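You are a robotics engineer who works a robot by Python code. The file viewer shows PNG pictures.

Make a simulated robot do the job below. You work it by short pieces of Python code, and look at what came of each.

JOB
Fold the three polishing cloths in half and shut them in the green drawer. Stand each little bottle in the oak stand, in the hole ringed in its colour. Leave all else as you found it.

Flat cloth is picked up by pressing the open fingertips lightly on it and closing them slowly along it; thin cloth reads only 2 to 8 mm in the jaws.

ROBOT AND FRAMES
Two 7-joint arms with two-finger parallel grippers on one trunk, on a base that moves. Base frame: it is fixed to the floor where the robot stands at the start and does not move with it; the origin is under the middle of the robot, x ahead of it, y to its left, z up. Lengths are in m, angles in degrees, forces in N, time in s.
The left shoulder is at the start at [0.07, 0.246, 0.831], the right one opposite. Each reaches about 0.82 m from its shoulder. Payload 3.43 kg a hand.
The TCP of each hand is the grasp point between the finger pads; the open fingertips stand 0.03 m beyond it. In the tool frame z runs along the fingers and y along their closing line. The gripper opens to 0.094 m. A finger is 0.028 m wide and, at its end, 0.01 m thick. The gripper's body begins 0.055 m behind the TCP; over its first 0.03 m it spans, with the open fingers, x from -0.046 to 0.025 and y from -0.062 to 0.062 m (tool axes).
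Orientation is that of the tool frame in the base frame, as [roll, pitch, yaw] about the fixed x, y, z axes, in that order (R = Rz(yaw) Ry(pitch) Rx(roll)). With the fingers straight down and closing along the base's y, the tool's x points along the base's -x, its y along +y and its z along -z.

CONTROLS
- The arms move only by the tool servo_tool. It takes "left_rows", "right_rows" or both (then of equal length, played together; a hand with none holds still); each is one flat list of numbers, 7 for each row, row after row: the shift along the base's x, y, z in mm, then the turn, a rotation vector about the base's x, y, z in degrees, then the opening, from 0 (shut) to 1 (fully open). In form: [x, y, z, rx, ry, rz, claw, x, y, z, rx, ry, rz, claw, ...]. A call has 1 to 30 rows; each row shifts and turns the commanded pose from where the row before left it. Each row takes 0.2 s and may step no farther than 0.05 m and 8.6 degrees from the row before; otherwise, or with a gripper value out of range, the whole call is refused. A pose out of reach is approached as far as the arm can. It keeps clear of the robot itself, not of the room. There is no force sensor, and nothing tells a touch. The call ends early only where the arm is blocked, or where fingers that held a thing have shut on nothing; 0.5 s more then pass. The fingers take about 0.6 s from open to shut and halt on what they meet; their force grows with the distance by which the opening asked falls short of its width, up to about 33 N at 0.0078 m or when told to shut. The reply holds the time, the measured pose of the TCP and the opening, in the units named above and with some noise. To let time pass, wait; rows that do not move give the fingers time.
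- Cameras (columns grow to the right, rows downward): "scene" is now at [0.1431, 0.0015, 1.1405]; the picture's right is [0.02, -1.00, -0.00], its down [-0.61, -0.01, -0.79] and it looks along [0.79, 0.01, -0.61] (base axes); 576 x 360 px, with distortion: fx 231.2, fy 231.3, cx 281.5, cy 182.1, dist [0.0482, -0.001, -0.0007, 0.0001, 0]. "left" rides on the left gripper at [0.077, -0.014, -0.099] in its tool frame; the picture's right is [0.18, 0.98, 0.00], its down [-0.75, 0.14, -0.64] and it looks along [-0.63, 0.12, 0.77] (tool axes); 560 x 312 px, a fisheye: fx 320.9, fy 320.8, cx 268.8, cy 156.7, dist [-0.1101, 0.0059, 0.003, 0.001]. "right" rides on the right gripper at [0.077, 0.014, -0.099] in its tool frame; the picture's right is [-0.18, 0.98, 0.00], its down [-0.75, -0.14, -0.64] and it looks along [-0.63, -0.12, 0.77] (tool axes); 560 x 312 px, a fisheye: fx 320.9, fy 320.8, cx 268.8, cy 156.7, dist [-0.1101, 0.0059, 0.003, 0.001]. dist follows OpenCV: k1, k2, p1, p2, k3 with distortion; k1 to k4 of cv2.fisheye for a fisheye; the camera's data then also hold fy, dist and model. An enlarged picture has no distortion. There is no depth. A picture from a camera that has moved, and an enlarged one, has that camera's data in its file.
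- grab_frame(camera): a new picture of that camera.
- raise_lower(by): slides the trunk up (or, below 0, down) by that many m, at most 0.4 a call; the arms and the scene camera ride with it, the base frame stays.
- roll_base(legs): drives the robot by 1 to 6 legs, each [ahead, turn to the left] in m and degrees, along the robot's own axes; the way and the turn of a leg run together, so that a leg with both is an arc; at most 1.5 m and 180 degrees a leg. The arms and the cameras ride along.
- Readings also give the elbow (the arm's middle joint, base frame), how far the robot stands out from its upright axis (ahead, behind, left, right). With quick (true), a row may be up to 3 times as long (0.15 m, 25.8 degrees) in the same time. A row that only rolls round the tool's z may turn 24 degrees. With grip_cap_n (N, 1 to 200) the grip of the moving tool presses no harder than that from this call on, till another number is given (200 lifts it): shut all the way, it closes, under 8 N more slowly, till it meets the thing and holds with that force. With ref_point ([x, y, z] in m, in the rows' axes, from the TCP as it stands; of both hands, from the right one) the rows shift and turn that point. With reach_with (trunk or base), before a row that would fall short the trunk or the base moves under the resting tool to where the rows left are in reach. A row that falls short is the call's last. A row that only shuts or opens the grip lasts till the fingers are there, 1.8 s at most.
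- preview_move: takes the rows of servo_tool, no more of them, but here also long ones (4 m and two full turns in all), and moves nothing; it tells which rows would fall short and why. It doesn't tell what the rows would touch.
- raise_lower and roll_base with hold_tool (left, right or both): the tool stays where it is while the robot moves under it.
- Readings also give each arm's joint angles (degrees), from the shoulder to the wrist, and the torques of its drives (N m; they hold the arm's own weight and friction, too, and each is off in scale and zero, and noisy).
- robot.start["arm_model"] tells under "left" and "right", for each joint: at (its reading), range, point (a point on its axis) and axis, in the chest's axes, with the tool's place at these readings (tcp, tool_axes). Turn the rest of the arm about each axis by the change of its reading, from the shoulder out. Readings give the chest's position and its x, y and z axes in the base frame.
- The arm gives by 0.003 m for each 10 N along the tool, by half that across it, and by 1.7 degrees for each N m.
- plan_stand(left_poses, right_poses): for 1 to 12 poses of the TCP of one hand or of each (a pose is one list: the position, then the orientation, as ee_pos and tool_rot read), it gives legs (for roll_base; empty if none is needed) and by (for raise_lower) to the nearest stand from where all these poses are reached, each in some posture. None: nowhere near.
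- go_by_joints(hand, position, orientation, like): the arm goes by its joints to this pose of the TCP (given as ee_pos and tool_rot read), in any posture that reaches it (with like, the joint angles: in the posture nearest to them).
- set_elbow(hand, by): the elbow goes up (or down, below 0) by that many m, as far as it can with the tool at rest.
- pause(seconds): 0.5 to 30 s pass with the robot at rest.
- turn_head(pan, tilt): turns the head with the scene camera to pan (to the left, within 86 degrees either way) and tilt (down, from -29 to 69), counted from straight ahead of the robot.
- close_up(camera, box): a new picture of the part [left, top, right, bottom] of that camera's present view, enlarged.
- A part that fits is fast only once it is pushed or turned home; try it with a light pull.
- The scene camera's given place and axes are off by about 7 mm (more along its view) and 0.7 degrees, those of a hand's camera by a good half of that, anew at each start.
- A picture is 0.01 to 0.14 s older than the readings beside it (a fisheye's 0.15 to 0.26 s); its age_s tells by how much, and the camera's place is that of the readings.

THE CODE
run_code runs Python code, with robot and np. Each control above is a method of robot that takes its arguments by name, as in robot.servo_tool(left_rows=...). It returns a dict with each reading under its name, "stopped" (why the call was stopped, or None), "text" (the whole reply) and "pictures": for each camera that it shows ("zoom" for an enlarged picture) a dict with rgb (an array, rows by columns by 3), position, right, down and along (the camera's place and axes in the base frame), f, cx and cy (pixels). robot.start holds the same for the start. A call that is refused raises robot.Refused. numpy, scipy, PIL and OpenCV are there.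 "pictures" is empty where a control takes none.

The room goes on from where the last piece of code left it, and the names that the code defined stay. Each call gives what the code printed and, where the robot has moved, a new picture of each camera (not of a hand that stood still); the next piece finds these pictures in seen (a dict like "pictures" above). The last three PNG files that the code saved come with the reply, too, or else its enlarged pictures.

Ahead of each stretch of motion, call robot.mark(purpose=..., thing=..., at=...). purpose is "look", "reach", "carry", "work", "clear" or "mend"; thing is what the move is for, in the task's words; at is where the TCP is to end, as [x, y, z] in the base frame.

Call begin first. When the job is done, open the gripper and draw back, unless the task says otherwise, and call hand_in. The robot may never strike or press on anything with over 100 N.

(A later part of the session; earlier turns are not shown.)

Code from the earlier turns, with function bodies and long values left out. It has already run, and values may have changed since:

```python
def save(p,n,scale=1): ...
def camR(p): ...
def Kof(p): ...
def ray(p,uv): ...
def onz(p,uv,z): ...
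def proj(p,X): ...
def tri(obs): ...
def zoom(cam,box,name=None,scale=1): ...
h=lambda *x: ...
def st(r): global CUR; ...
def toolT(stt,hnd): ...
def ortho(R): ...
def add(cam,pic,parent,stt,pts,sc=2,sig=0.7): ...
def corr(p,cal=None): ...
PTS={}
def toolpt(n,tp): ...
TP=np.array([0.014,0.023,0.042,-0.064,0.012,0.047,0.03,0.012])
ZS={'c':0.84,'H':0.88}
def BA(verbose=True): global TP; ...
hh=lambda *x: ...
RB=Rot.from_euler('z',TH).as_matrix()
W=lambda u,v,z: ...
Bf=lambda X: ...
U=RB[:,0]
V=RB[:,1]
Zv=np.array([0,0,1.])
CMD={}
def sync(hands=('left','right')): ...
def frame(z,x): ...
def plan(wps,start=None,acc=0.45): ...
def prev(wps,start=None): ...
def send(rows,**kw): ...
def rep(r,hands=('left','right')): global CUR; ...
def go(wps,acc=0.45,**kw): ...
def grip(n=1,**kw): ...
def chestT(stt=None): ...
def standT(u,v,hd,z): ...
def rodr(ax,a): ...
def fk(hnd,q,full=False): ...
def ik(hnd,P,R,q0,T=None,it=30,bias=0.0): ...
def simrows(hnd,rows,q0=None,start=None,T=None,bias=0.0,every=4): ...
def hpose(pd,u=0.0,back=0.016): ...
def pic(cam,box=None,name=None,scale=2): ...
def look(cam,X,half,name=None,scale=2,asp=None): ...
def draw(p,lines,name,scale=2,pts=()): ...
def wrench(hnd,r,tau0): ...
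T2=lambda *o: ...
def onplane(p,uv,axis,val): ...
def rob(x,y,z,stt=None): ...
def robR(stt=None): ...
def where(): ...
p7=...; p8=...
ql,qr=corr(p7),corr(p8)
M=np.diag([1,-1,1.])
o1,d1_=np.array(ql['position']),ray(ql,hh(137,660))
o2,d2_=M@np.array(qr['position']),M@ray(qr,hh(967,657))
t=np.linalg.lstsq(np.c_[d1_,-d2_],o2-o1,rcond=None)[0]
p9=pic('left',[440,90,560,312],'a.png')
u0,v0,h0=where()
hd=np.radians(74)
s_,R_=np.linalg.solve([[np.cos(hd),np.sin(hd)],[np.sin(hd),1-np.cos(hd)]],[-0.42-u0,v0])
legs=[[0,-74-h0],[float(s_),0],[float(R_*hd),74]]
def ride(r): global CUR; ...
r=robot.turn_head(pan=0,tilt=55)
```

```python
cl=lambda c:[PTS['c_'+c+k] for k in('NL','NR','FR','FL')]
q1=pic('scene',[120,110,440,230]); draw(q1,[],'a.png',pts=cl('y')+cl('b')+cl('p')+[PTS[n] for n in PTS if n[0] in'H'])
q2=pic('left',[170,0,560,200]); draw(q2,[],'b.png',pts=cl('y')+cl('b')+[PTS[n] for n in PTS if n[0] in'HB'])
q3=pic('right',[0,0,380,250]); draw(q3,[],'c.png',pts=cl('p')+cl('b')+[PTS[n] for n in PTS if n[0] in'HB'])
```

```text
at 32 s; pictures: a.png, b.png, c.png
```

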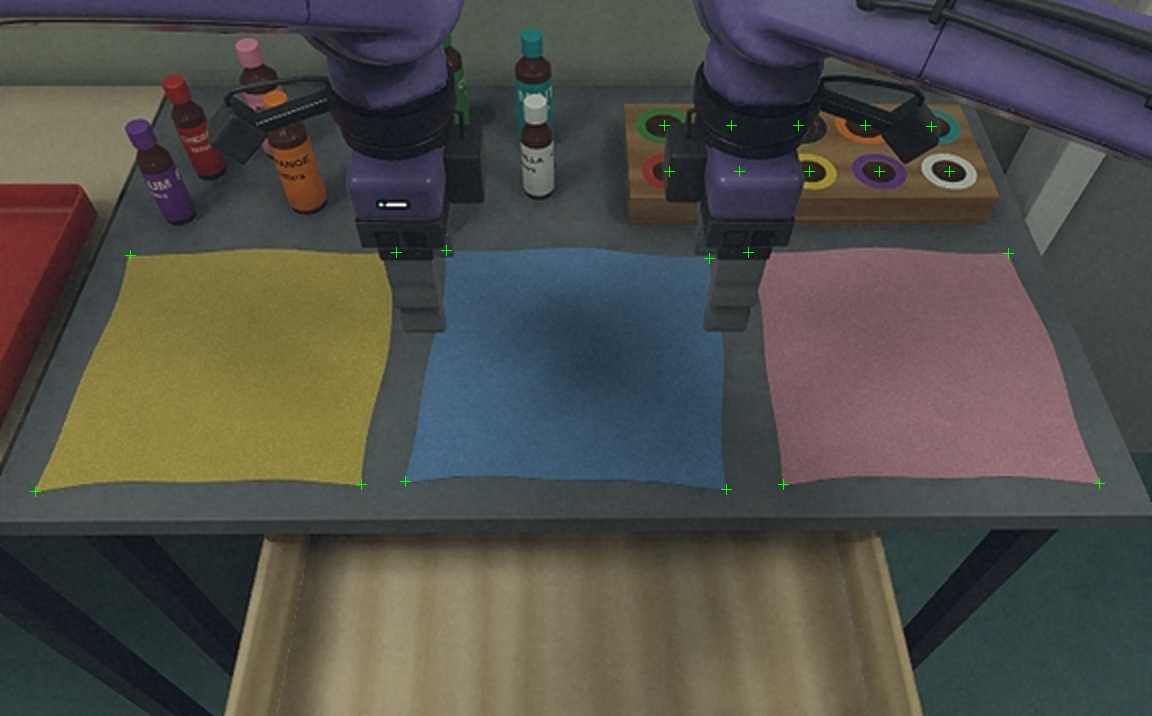

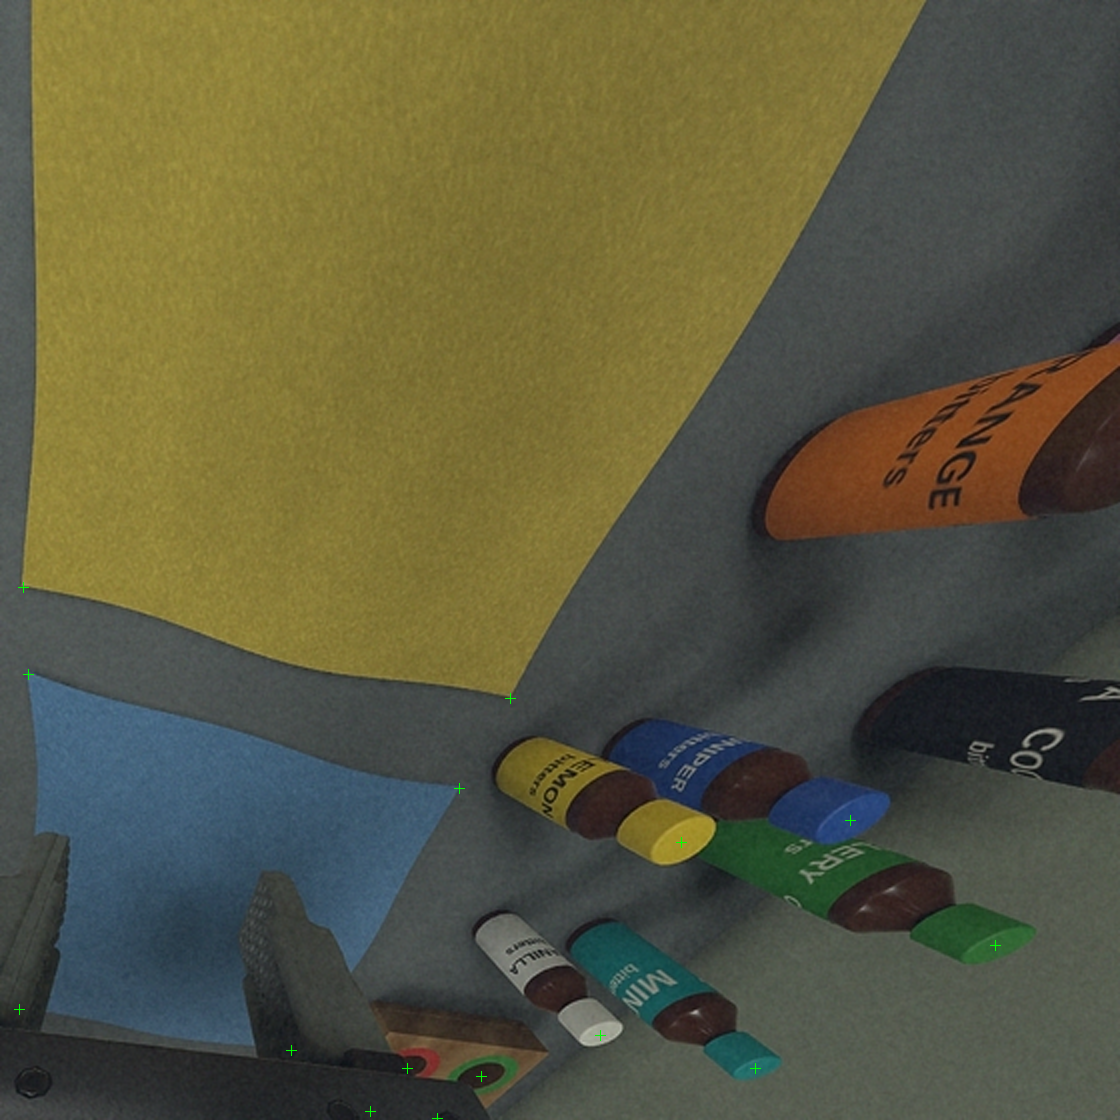

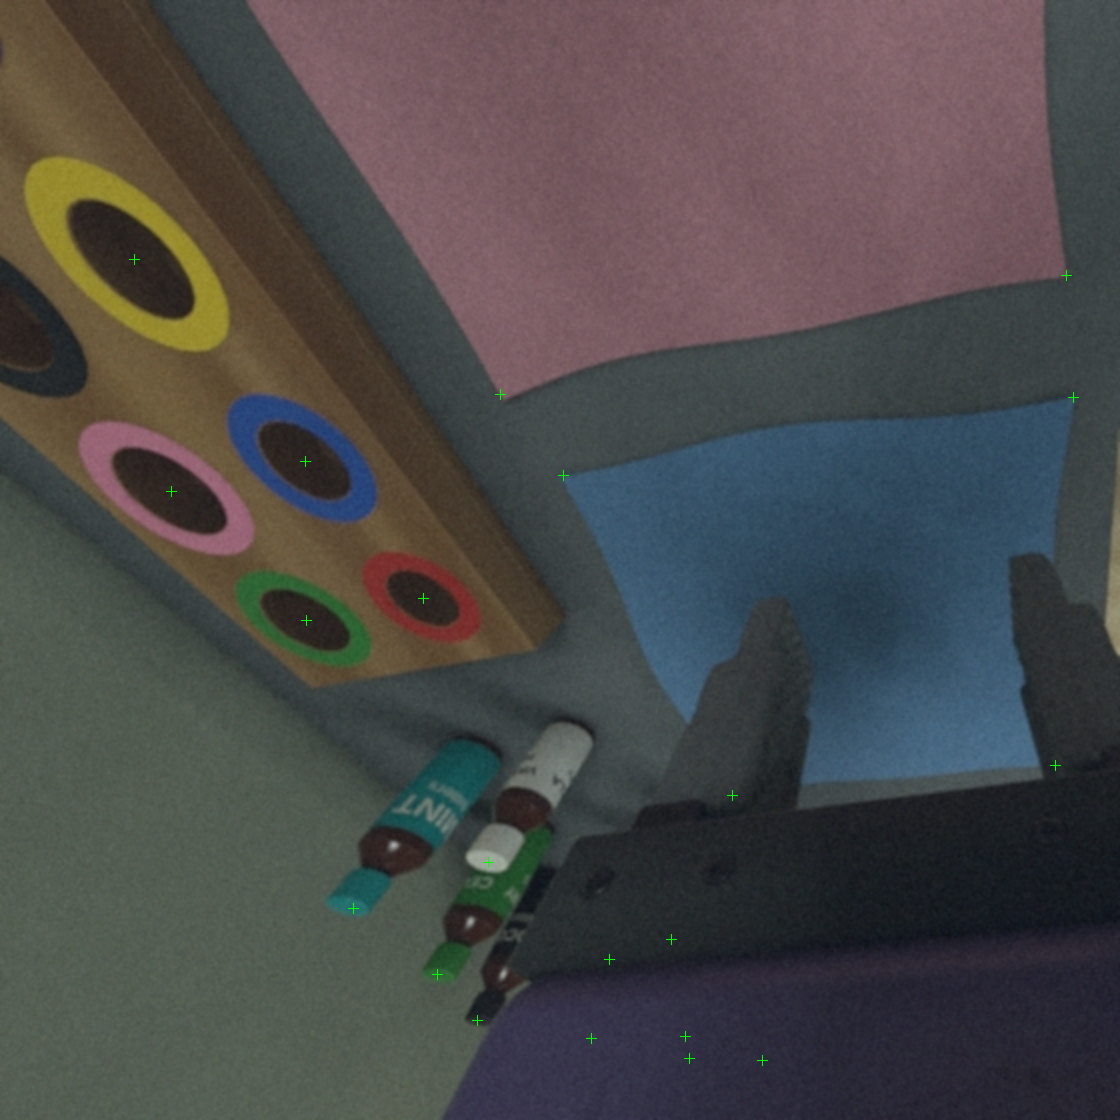

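```python
add('right',q3,seen['right'],CUR,{'c_pFL':(504,400),'c_pNL':(1066,276),'c_bFR':(565,476),'c_bNR':(1074,398),'H_yellow':(133,261),'H_blue':(305,461),'H_pink':(170,491),'H_red':(423,598),'H_green':(305,620),'B_white':(487,860),'B_teal':(349,907)},2,1.2)
add('left',q2,seen['left'],CUR,{'c_yNR':(24,587),'c_yFR':(510,697),'c_bNL':(28,674),'c_bFL':(458,788),'B_yellow':(683,842),'B_blue':(853,819),'B_white':(600,1034),'B_green':(997,945),'B_teal':(756,1067),'H_green':(481,1076)},2,0.8)
add('scene',q1,seen['scene'],CUR,{'c_yNL':(35,492),'c_yFL':(130,256),'c_yNR':(361,485),'c_bNL':(405,482),'c_bNR':(726,490),'c_pNL':(783,485),'c_pNR':(1100,484),'c_pFR':(1008,253),'H_white':(949,171),'H_purple':(879,171),'B_purple':(137,126),'B_red':(174,81),'B_pink':(247,44),'B_teal':(531,34),'B_white':(535,101)},2,0.7)
BA(False)
def pinchpose(c,half=0.09):
    NL,NR,FR,FL=[Bf(x) for x in cl(c)]; ml=(NL+FL)/2; mr=(NR+FR)/2; m=(ml+mr)/2+[0.0015,-0.002,0]; e=(ml-mr); e[2]=0; e/=np.linalg.norm(e)
    ew=RB@e; return {'left':(W(*(m+half*e)[:2],0),frame(-Zv,ew)),'right':(W(*(m-half*e)[:2],0),frame(-Zv,-ew))}
PB=pinchpose('b'); print({k:Bf(v[0]) for k,v in PB.items()},ZS['c']+TP[6])
def both(PP,z,o=None,du=0,**kw): return dict({k:(PP[k][0]+Zv*z+U*du,PP[k][1],o) for k in PP},**kw)
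wps=[both(PB,0.915,0.64,r=0.02),both(PB,0.886,v=0.02,r=0.002),both(PB,0.8785,v=0.004)]
pv=prev(wps)
if 'every row is in reach' in pv['text']:
    robot.mark(purpose='reach',thing='blue polishing cloth',at=list(PB['left'][0]+Zv*0.8785))
    go(wps)
    q4=look('left',CMD['left'][0],150,'a.png'); q5=look('right',CMD['right'][0],150,'b.png')
```

```text
rms 0.631015355300428 bad [('scene', 'left:t-+', array([0.3, 2.6])), ('scene', 'c_pNL', array([0.1, 2.9])), ('scene', 'hR', array([-4.3, -2.1])), ('left', 'dBL', array([ 2.2, -0.6])), ('scene', 'lBR', array([2.8, 0.5])), ('right', 'lBR', array([-2.8,  0.7]))]
scene [ -2.7537  -4.6329 -10.499 ] [0.028  0.6106 0.1152] sd [0.4058 0.7155 0.6582] [0.0276 0.0392 0.0282]
left [-0.9228 -2.0911  4.4136] [0.4763 0.4521 0.135 ] sd [0.1422 0.5717 0.7295] [0.0382 0.0303 0.0366]
right [-1.7509 -1.6557 -3.9022] [ 0.4251 -0.0338  0.1451] sd [0.1726 0.5806 0.7741] [0.0473 0.04   0.0746]
TP [ 0.0236  0.0216  0.0393 -0.0614  0.0132  0.0475  0.0318  0.0135] Z {'c': np.float64(0.8481847466410838), 'H': np.float64(0.8827813955079871)} [0.0009 0.001 ]
{'left': array([0.1568, 0.0884, 0.    ]), 'right': array([ 0.1499, -0.0915,  0.    ])} 0.8799395798065073
8 rows; every row is in reach
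t 33.8 stopped None chest z 1.1313
  left uvz [0.1561 0.0887 0.8818] err mm [-0.7  0.2  3.3] deg 0.2 w 0.0601 q [118.4, 1.4, 28.9, 72.4, -15.3, -63.4, -40.9] tau [11.76, 0.5, 1.92, -3.27, 0.18, -0.02, 0.03] elb [-0.09  0.24  1.25]
  right uvz [ 0.1496 -0.0918  0.8814] err mm [-0.3 -0.3  2.9] deg 0.2 w 0.0583 q [90.8, 21.8, 78.7, 73.7, -57.4, -95.6, -7.6] tau [17.45, -0.68, 6.51, -0.43, 0.04, 0.15, 0.11] elb [-0.08 -0.33  1.13]
at 34 s; pictures: scene, right, left, a.png, b.png
```

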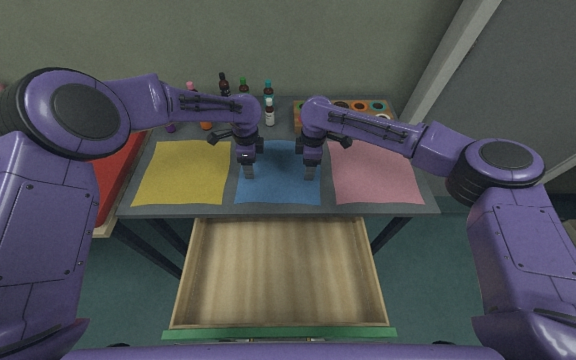

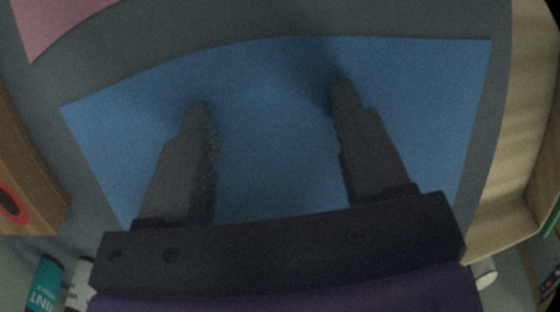

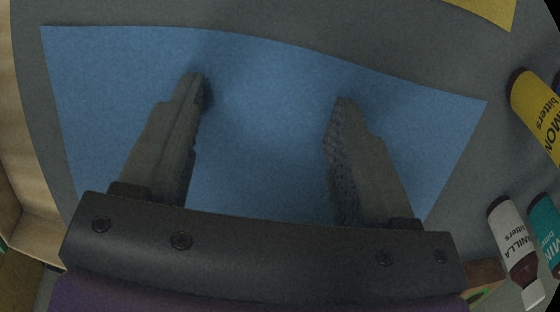

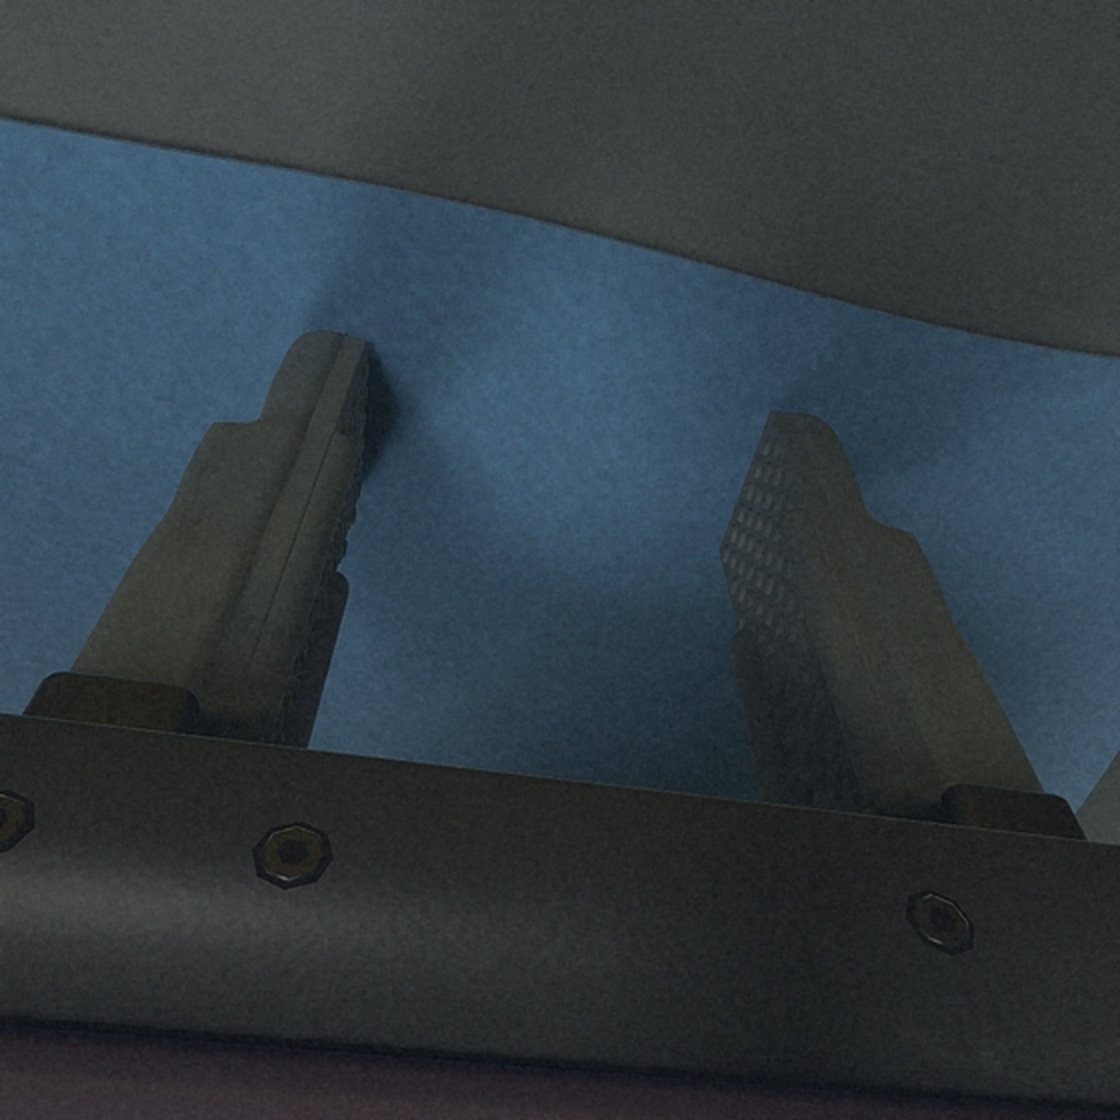

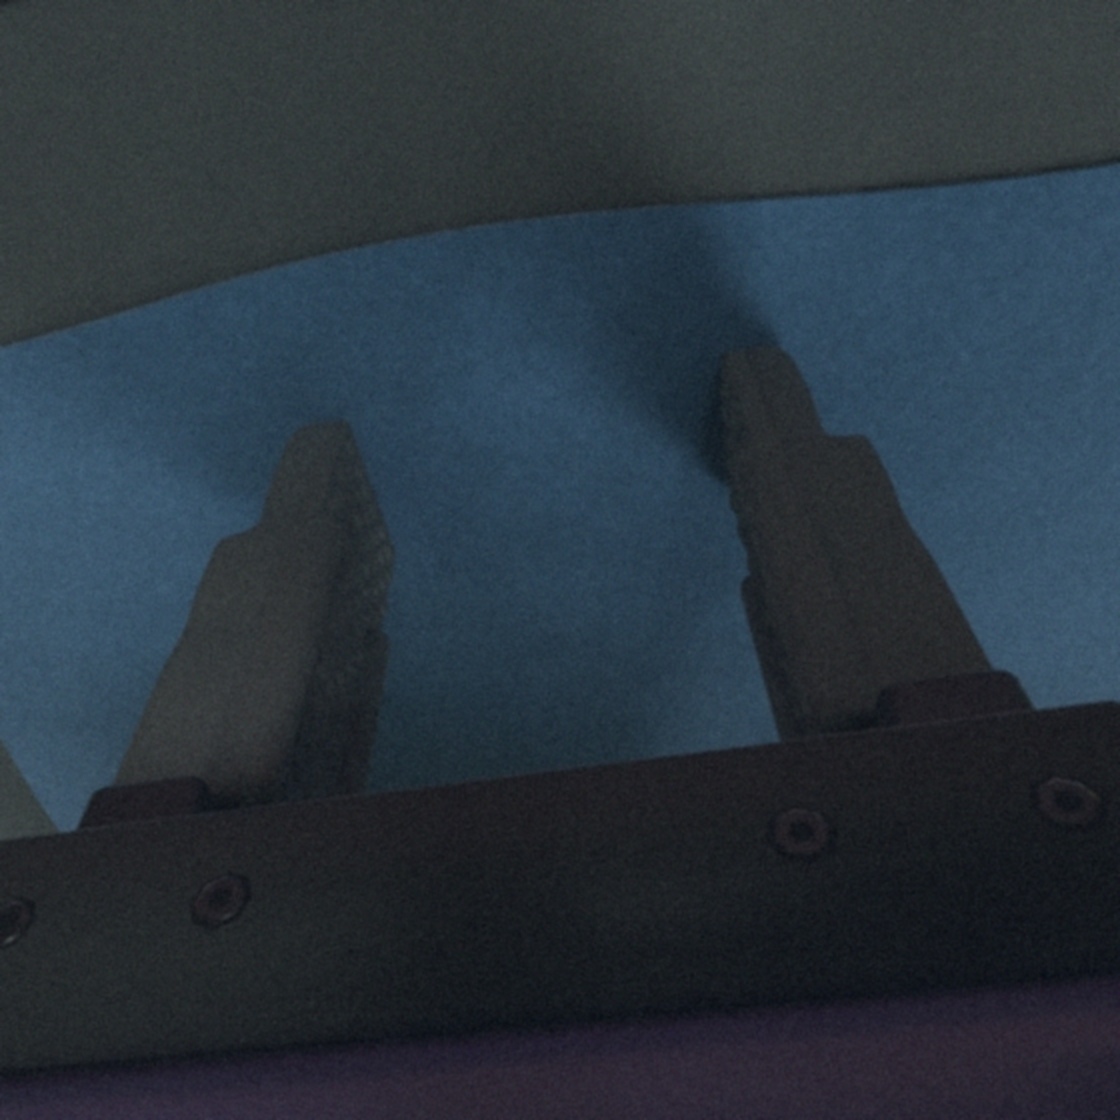

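```python
robot.mark(purpose='work',thing='blue polishing cloth: pinch the fold line',at=list(CMD['left'][0]))
grip(n=10,left=0,right=0)
q4=look('left',CMD['left'][0],170,'a.png'); q5=look('right',CMD['right'][0],170,'b.png'); q6=look('scene',W(0.15,0,0.86),70,'c.png')
```

```text
t 42.6 stopped None chest z 1.1311
  left uvz [0.1556 0.087  0.8829] err mm [-1.2 -1.4  4.4] deg 0.5 w 0.0029 q [118.7, 1.5, 29.0, 72.8, -15.2, -63.0, -40.8] tau [10.56, 2.33, 0.19, -3.05, -0.4, -0.51, -0.07] elb [-0.09  0.24  1.25]
  right uvz [ 0.149  -0.0906  0.8816] err mm [-1.   0.8  3.1] deg 0.5 w 0.0065 q [90.9, 22.1, 78.6, 74.3, -57.7, -94.8, -7.8] tau [16.63, 0.71, 6.57, -0.57, -0.17, -0.37, -0.01] elb [-0.08 -0.33  1.13]
at 43 s; pictures: scene, right, left, a.png, b.png, c.png
```

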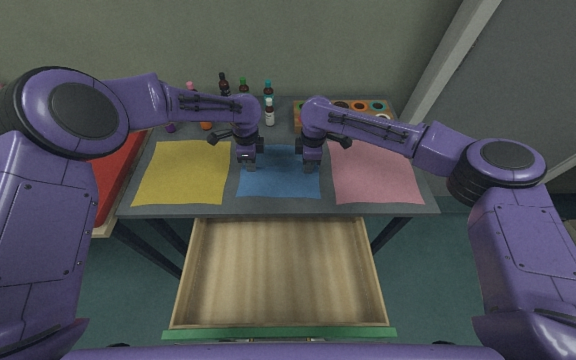

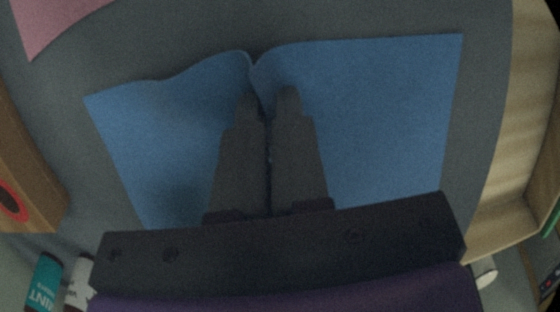

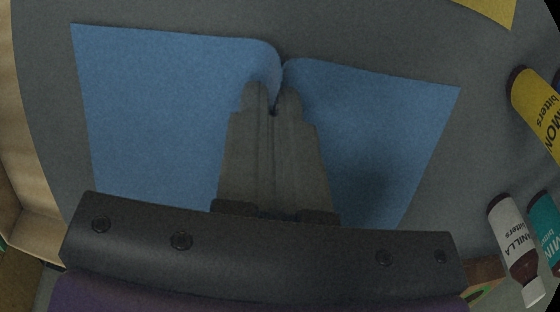

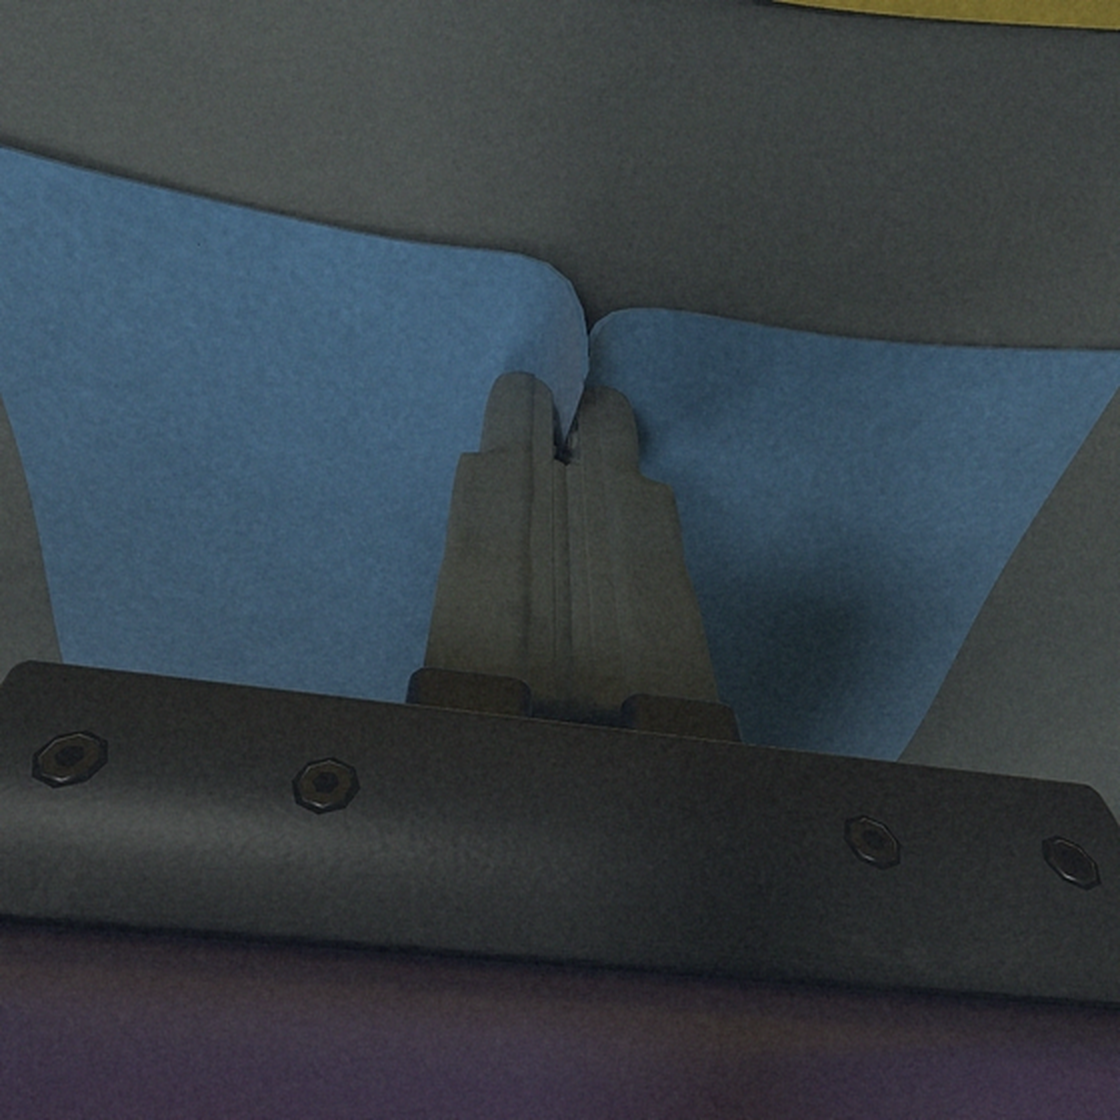

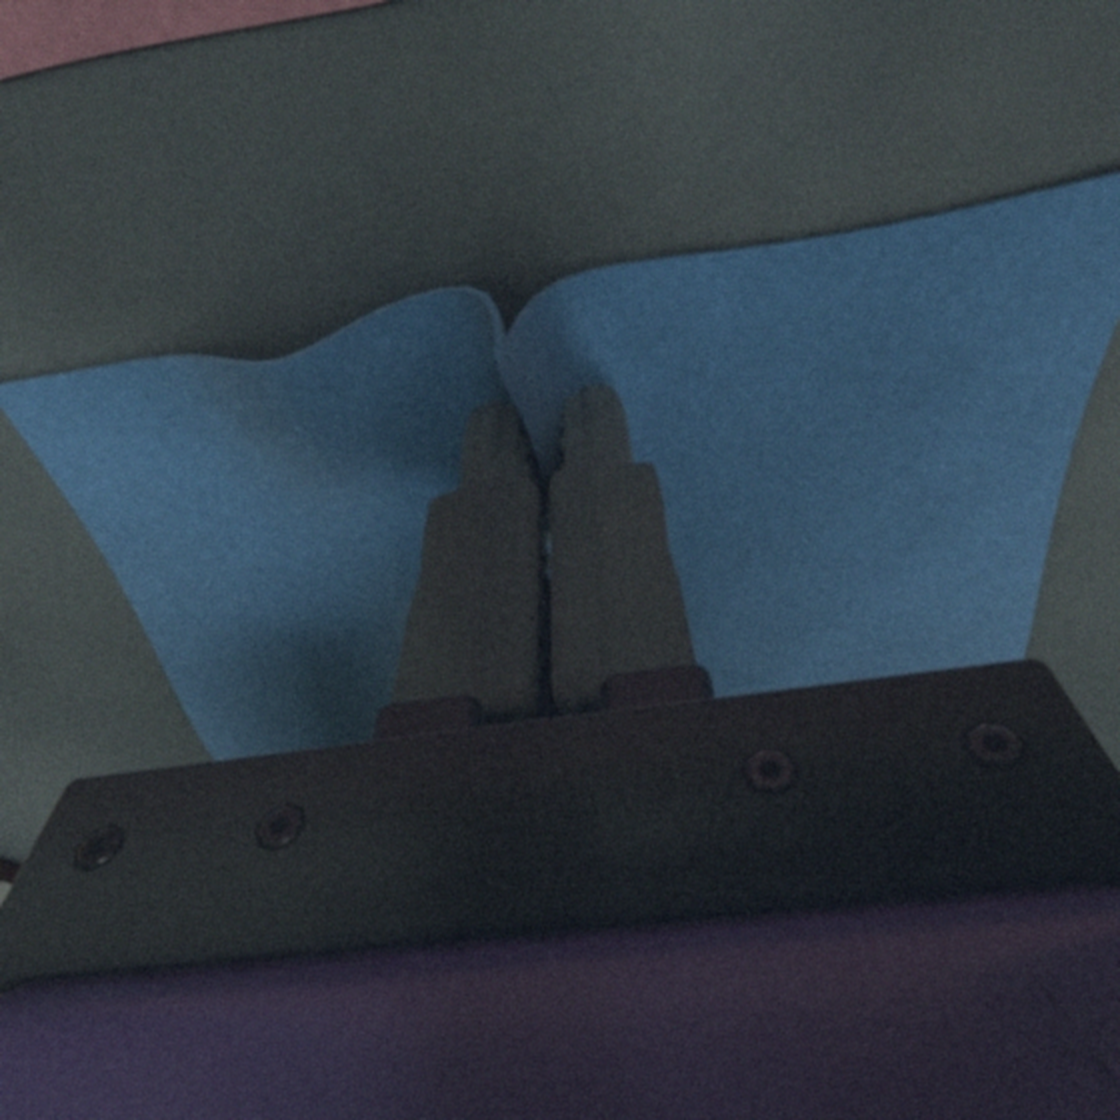

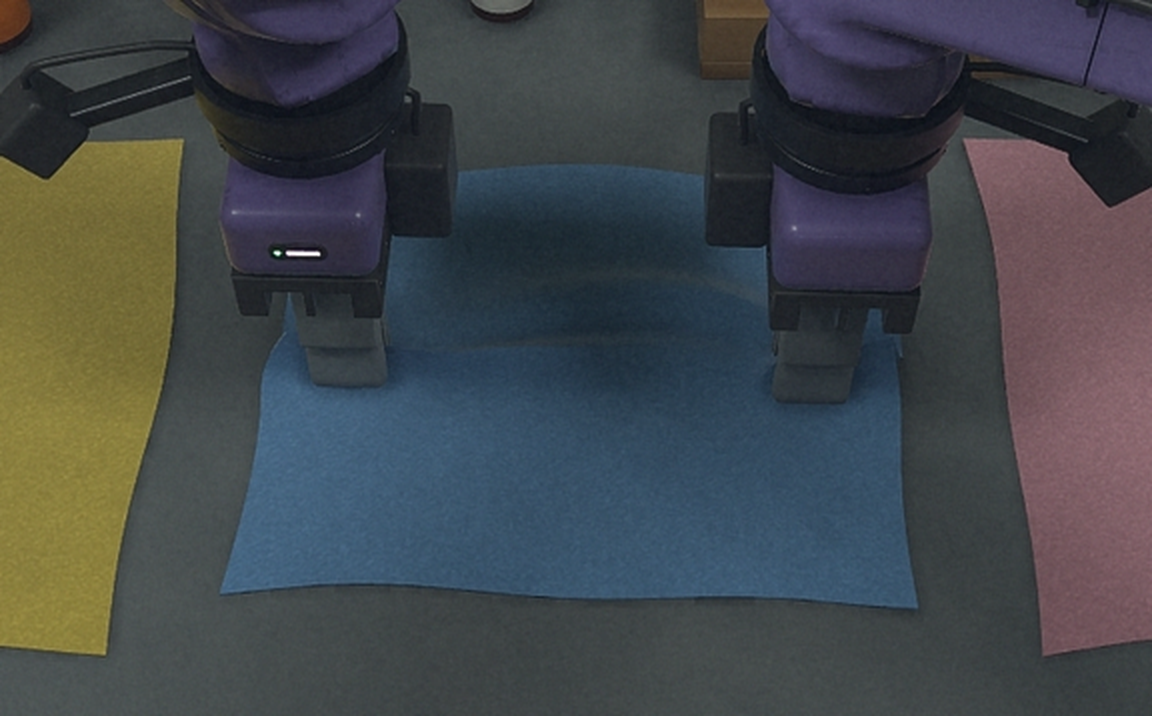

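```python
def tag(p,cam): p['cam']=cam; p['Rm']=ortho(camR(p)); return p
sl,sr=tag(seen['left'],'left'),tag(seen['right'],'right')
print('L',onplane(sl,(71,24),2,0.849),onplane(sl,(461,88),2,0.849),'R',onplane(sr,(462,33),2,0.849),onplane(sr,(84,97),2,0.849))
def cp(u,v,ztip,tilt=0,half=0.09,o=None,**kw):
    # both hands; (u,v,ztip) is the middle between the fingertips; tilt>0: fingers point toward the bench
    t=np.radians(tilt); d=U*np.sin(t)-Zv*np.cos(t)
    return dict(left=(W(u,v+half,ztip)-0.031*d,frame(d,V),o),right=(W(u,v-half,ztip)-0.031*d,frame(d,-V),o),**kw)
wps=[both(PB,0.96,0,v=0.02,r=0.03),cp(0.11,0,0.985,0,v=0.025,r=0.03),cp(-0.04,0,0.975,0,v=0.025)]
pv=prev(wps+[cp(-0.035,0,0.82,5),cp(-0.135,0,0.73,18)])
if 'every row is in reach' in pv['text']:
    robot.mark(purpose='work',thing='blue polishing cloth: fold it by lifting its middle line',at=list(wps[-1]['left'][0]))
    go(wps)
    q4=look('left',CMD['left'][0],170,'a.png'); q5=look('right',CMD['right'][0],170,'b.png'); q6=look('scene',W(-0.04,0,0.93),80,'c.png')
```

```text
L [0.0543 0.1274 0.849 ] [0.2563 0.1203 0.849 ] R [ 0.0449 -0.1216  0.849 ] [ 0.2478 -0.1278  0.849 ]
Traceback (most recent call last):
  File "code28", line 9, in <module>
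    wps=[both(PB,0.96,0,v=0.02,r=0.03),cp(0.11,0,0.985,0,v=0.025,r=0.03),cp(-0.04,0,0.975,0,v=0.025)]
                                       ~~^^^^^^^^^^^^^^^^^^^^^^^^^^^^^^^
TypeError: cp() got multiple values for argument 'v'
at 43 s; pictures: none, as the robot has not moved
```

```python
def cp(u_,v_,ztip,tilt=0,half=0.09,o=None,**kw):
    t=np.radians(tilt); d=U*np.sin(t)-Zv*np.cos(t)
    return dict(left=(W(u_,v_+half,ztip)-0.031*d,frame(d,V),o),right=(W(u_,v_-half,ztip)-0.031*d,frame(d,-V),o),**kw)
wps=[both(PB,0.97,0,v=0.02,r=0.03),cp(0.11,0,0.985,0,v=0.025,r=0.03),cp(-0.04,0,0.975,0,v=0.025)]
pv=prev(wps+[cp(-0.035,0,0.82,5),cp(-0.135,0,0.73,18)])
if 'every row is in reach' in pv['text']:
    robot.mark(purpose='work',thing='blue polishing cloth: fold it by lifting its middle line',at=list(wps[-1]['left'][0]))
    go(wps)
    q4=look('left',CMD['left'][0],170,'a.png'); q5=look('right',CMD['right'][0],170,'b.png'); q6=look('scene',W(-0.04,0,0.93),80,'c.png')
```

```text
22 rows; every row is in reach
t 46.2 stopped None chest z 1.1316
  left uvz [-0.0401  0.0897  1.0062] err mm [-0.1 -0.3  0.2] deg 0.2 w 0.0025 q [159.1, 11.7, 34.3, 121.7, -11.9, -58.7, -25.7] tau [7.37, 2.94, 2.1, -4.43, 0.03, -0.12, -0.08] elb [-0.23  0.29  1.39]
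  right uvz [-0.04   -0.0906  1.0058] err mm [-0.  -0.6 -0.2] deg 0.4 w 0.0025 q [111.8, 39.9, 80.0, 121.2, -41.5, -103.0, 21.3] tau [13.94, -0.67, 8.25, -1.53, -0.08, 0.08, 0.05] elb [-0.13 -0.41  1.22]
at 49 s; pictures: scene, right, left, a.png, b.png, c.png
```

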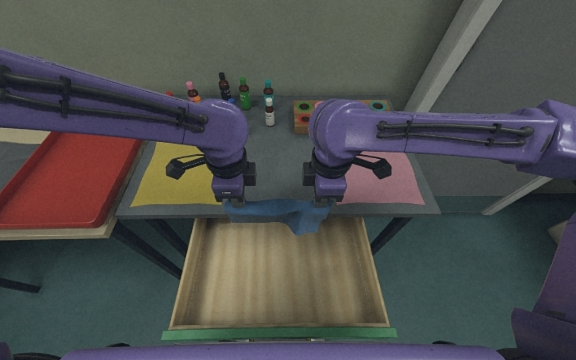

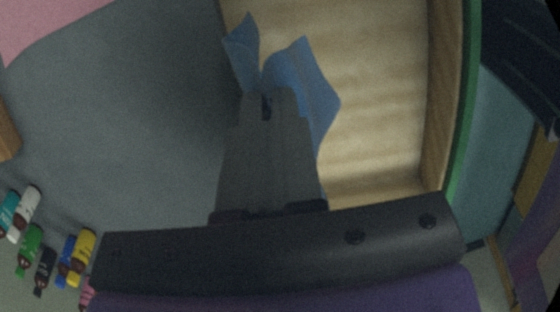

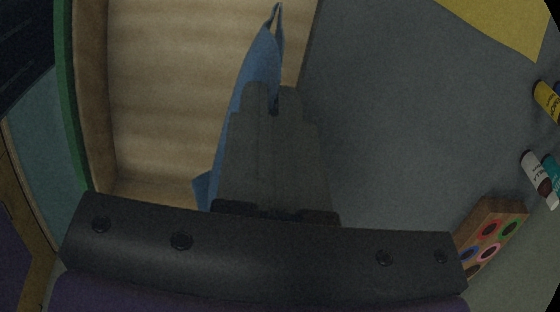

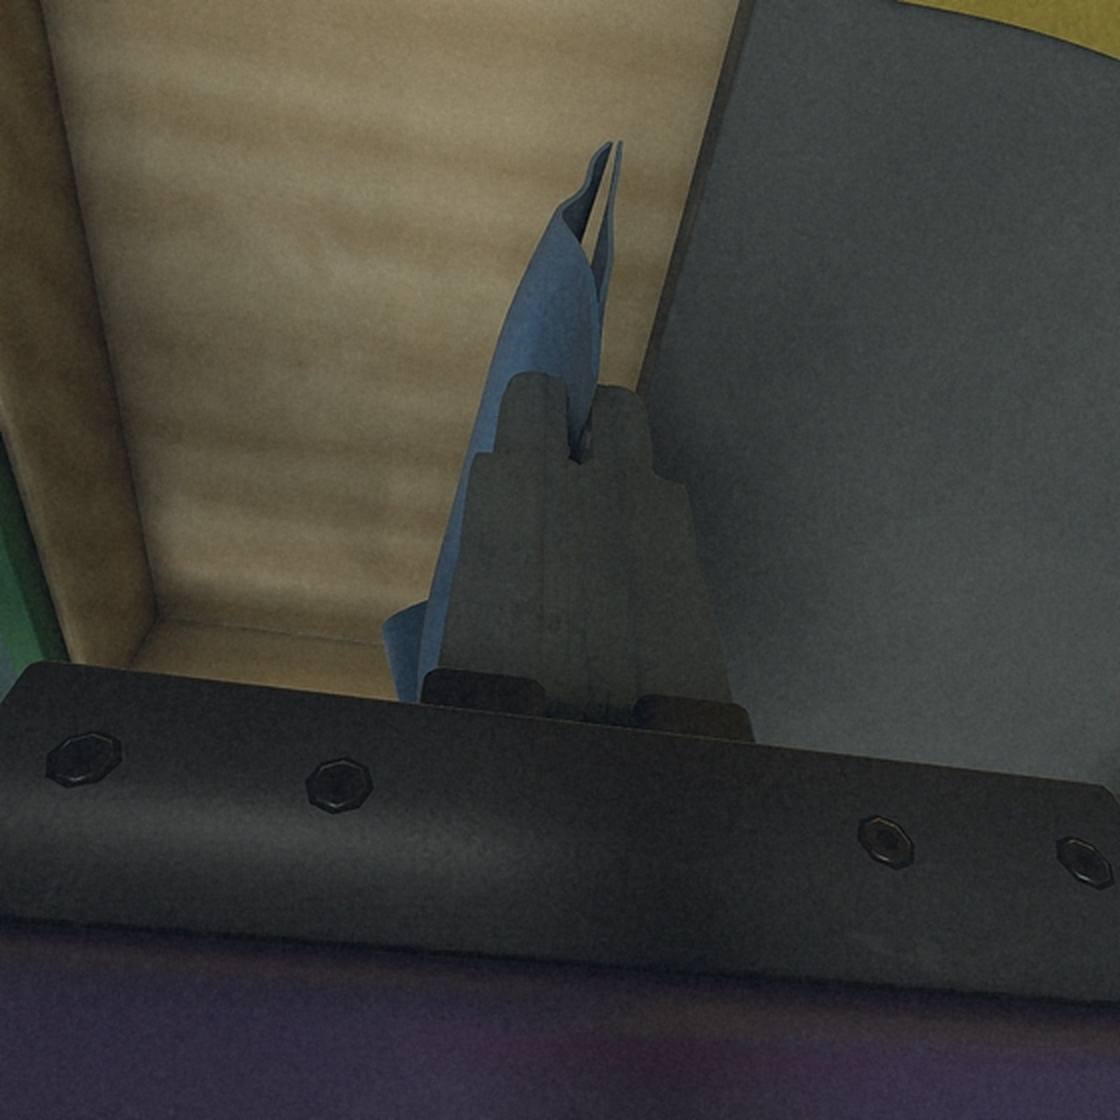

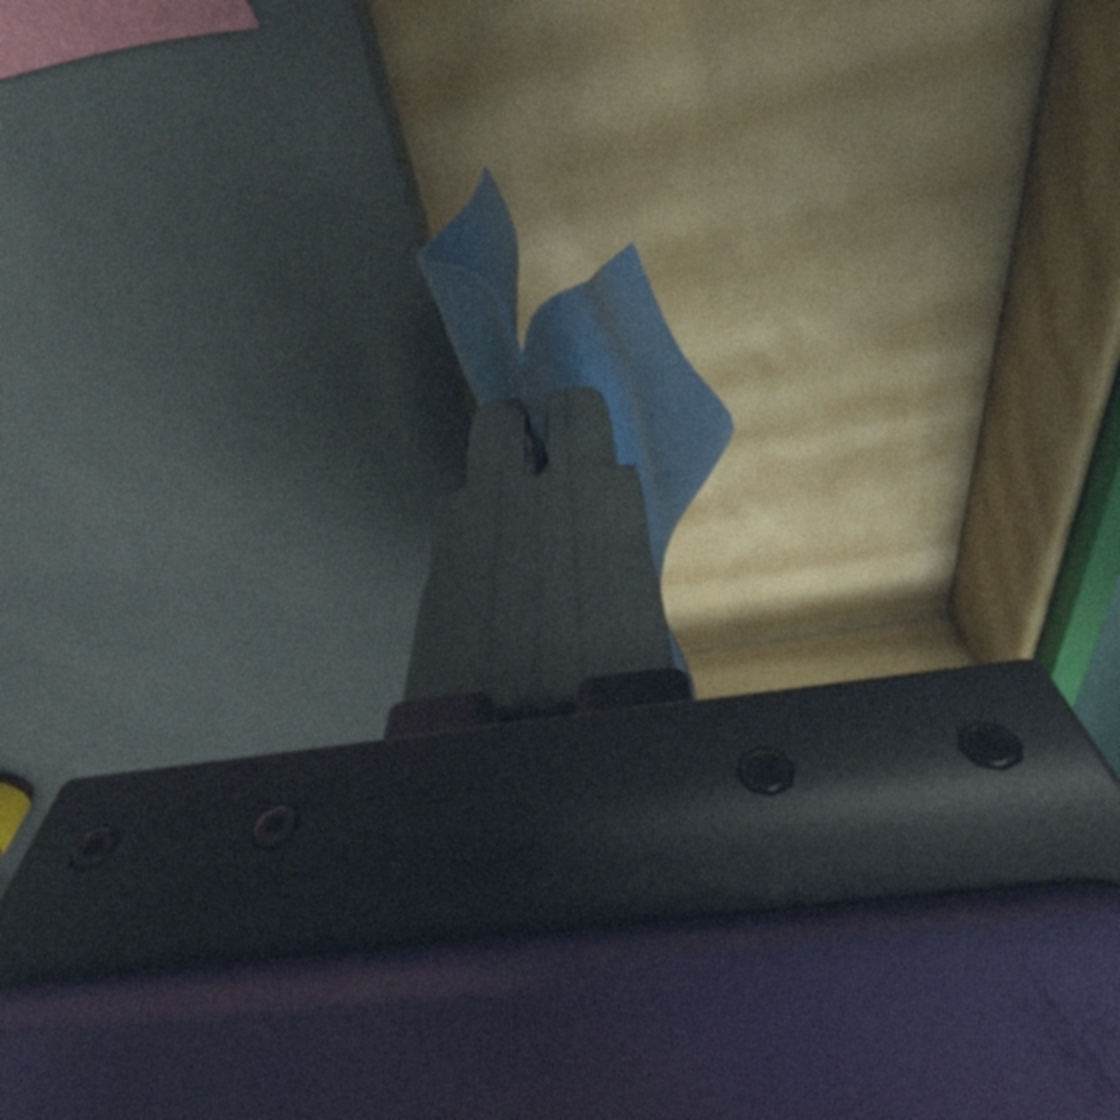

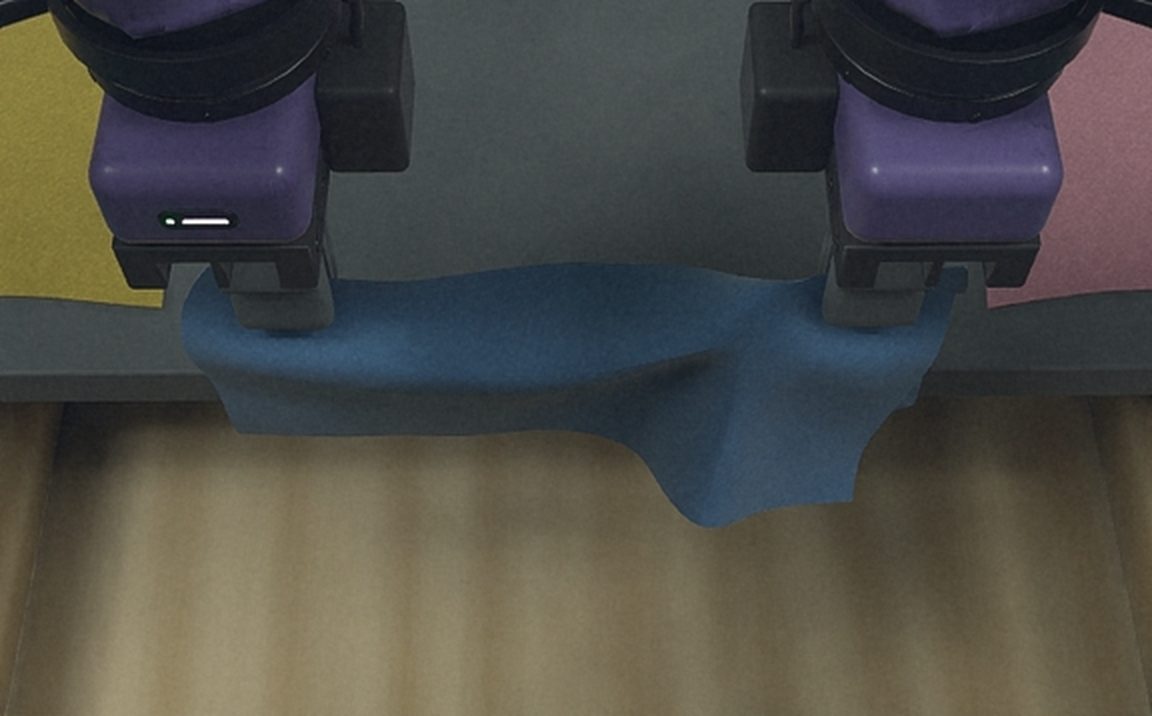

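```python
ZF=0.718
wps=[cp(-0.04,0,0.91,6,0.091,v=0.03,r=0.03),cp(-0.022,0,ZF+0.105,14,0.091,v=0.025,r=0.012),cp(-0.04,0,ZF+0.086,15,0.091,v=0.015,r=0.01),cp(-0.09,0,ZF+0.072,16,0.091,v=0.015,r=0.02),cp(-0.122,0,ZF+0.042,18,0.091,v=0.015)]
pv=prev(wps+[cp(-0.15,0,0.73,20)])
if 'every row is in reach' in pv['text']:
    robot.mark(purpose='carry',thing='blue polishing cloth into the green drawer',at=list(cp(-0.14,0,0.73,20)['left'][0]))
    go(wps)
    q4=pic('left',[100,0,460,230],'a.png'); q5=pic('right',[80,0,440,230],'b.png'); q6=look('scene',W(-0.08,0,0.73),70,'c.png')
```

```text
18 rows; every row is in reach
t 53.0 stopped None chest z 1.1322
  left uvz [-0.1326  0.0907  0.7897] err mm [-1.1 -0.3  0.2] deg 0.2 w 0.0025 q [125.9, -6.6, 33.0, 138.9, -118.1, -46.3, 77.4] tau [7.27, 2.52, 1.88, 0.09, 0.01, -0.29, -0.03] elb [-0.11  0.19  1.28]
  right uvz [-0.1324 -0.0909  0.7892] err mm [-0.9  0.1 -0.3] deg 0.4 w 0.0025 q [83.7, 35.2, 58.6, 138.3, -109.9, -93.5, 52.1] tau [10.98, 0.28, 6.38, 3.56, -0.32, -0.34, -0.04] elb [-0.11 -0.39  1.09]
at 53 s; pictures: scene, right, left, a.png, b.png, c.png
```

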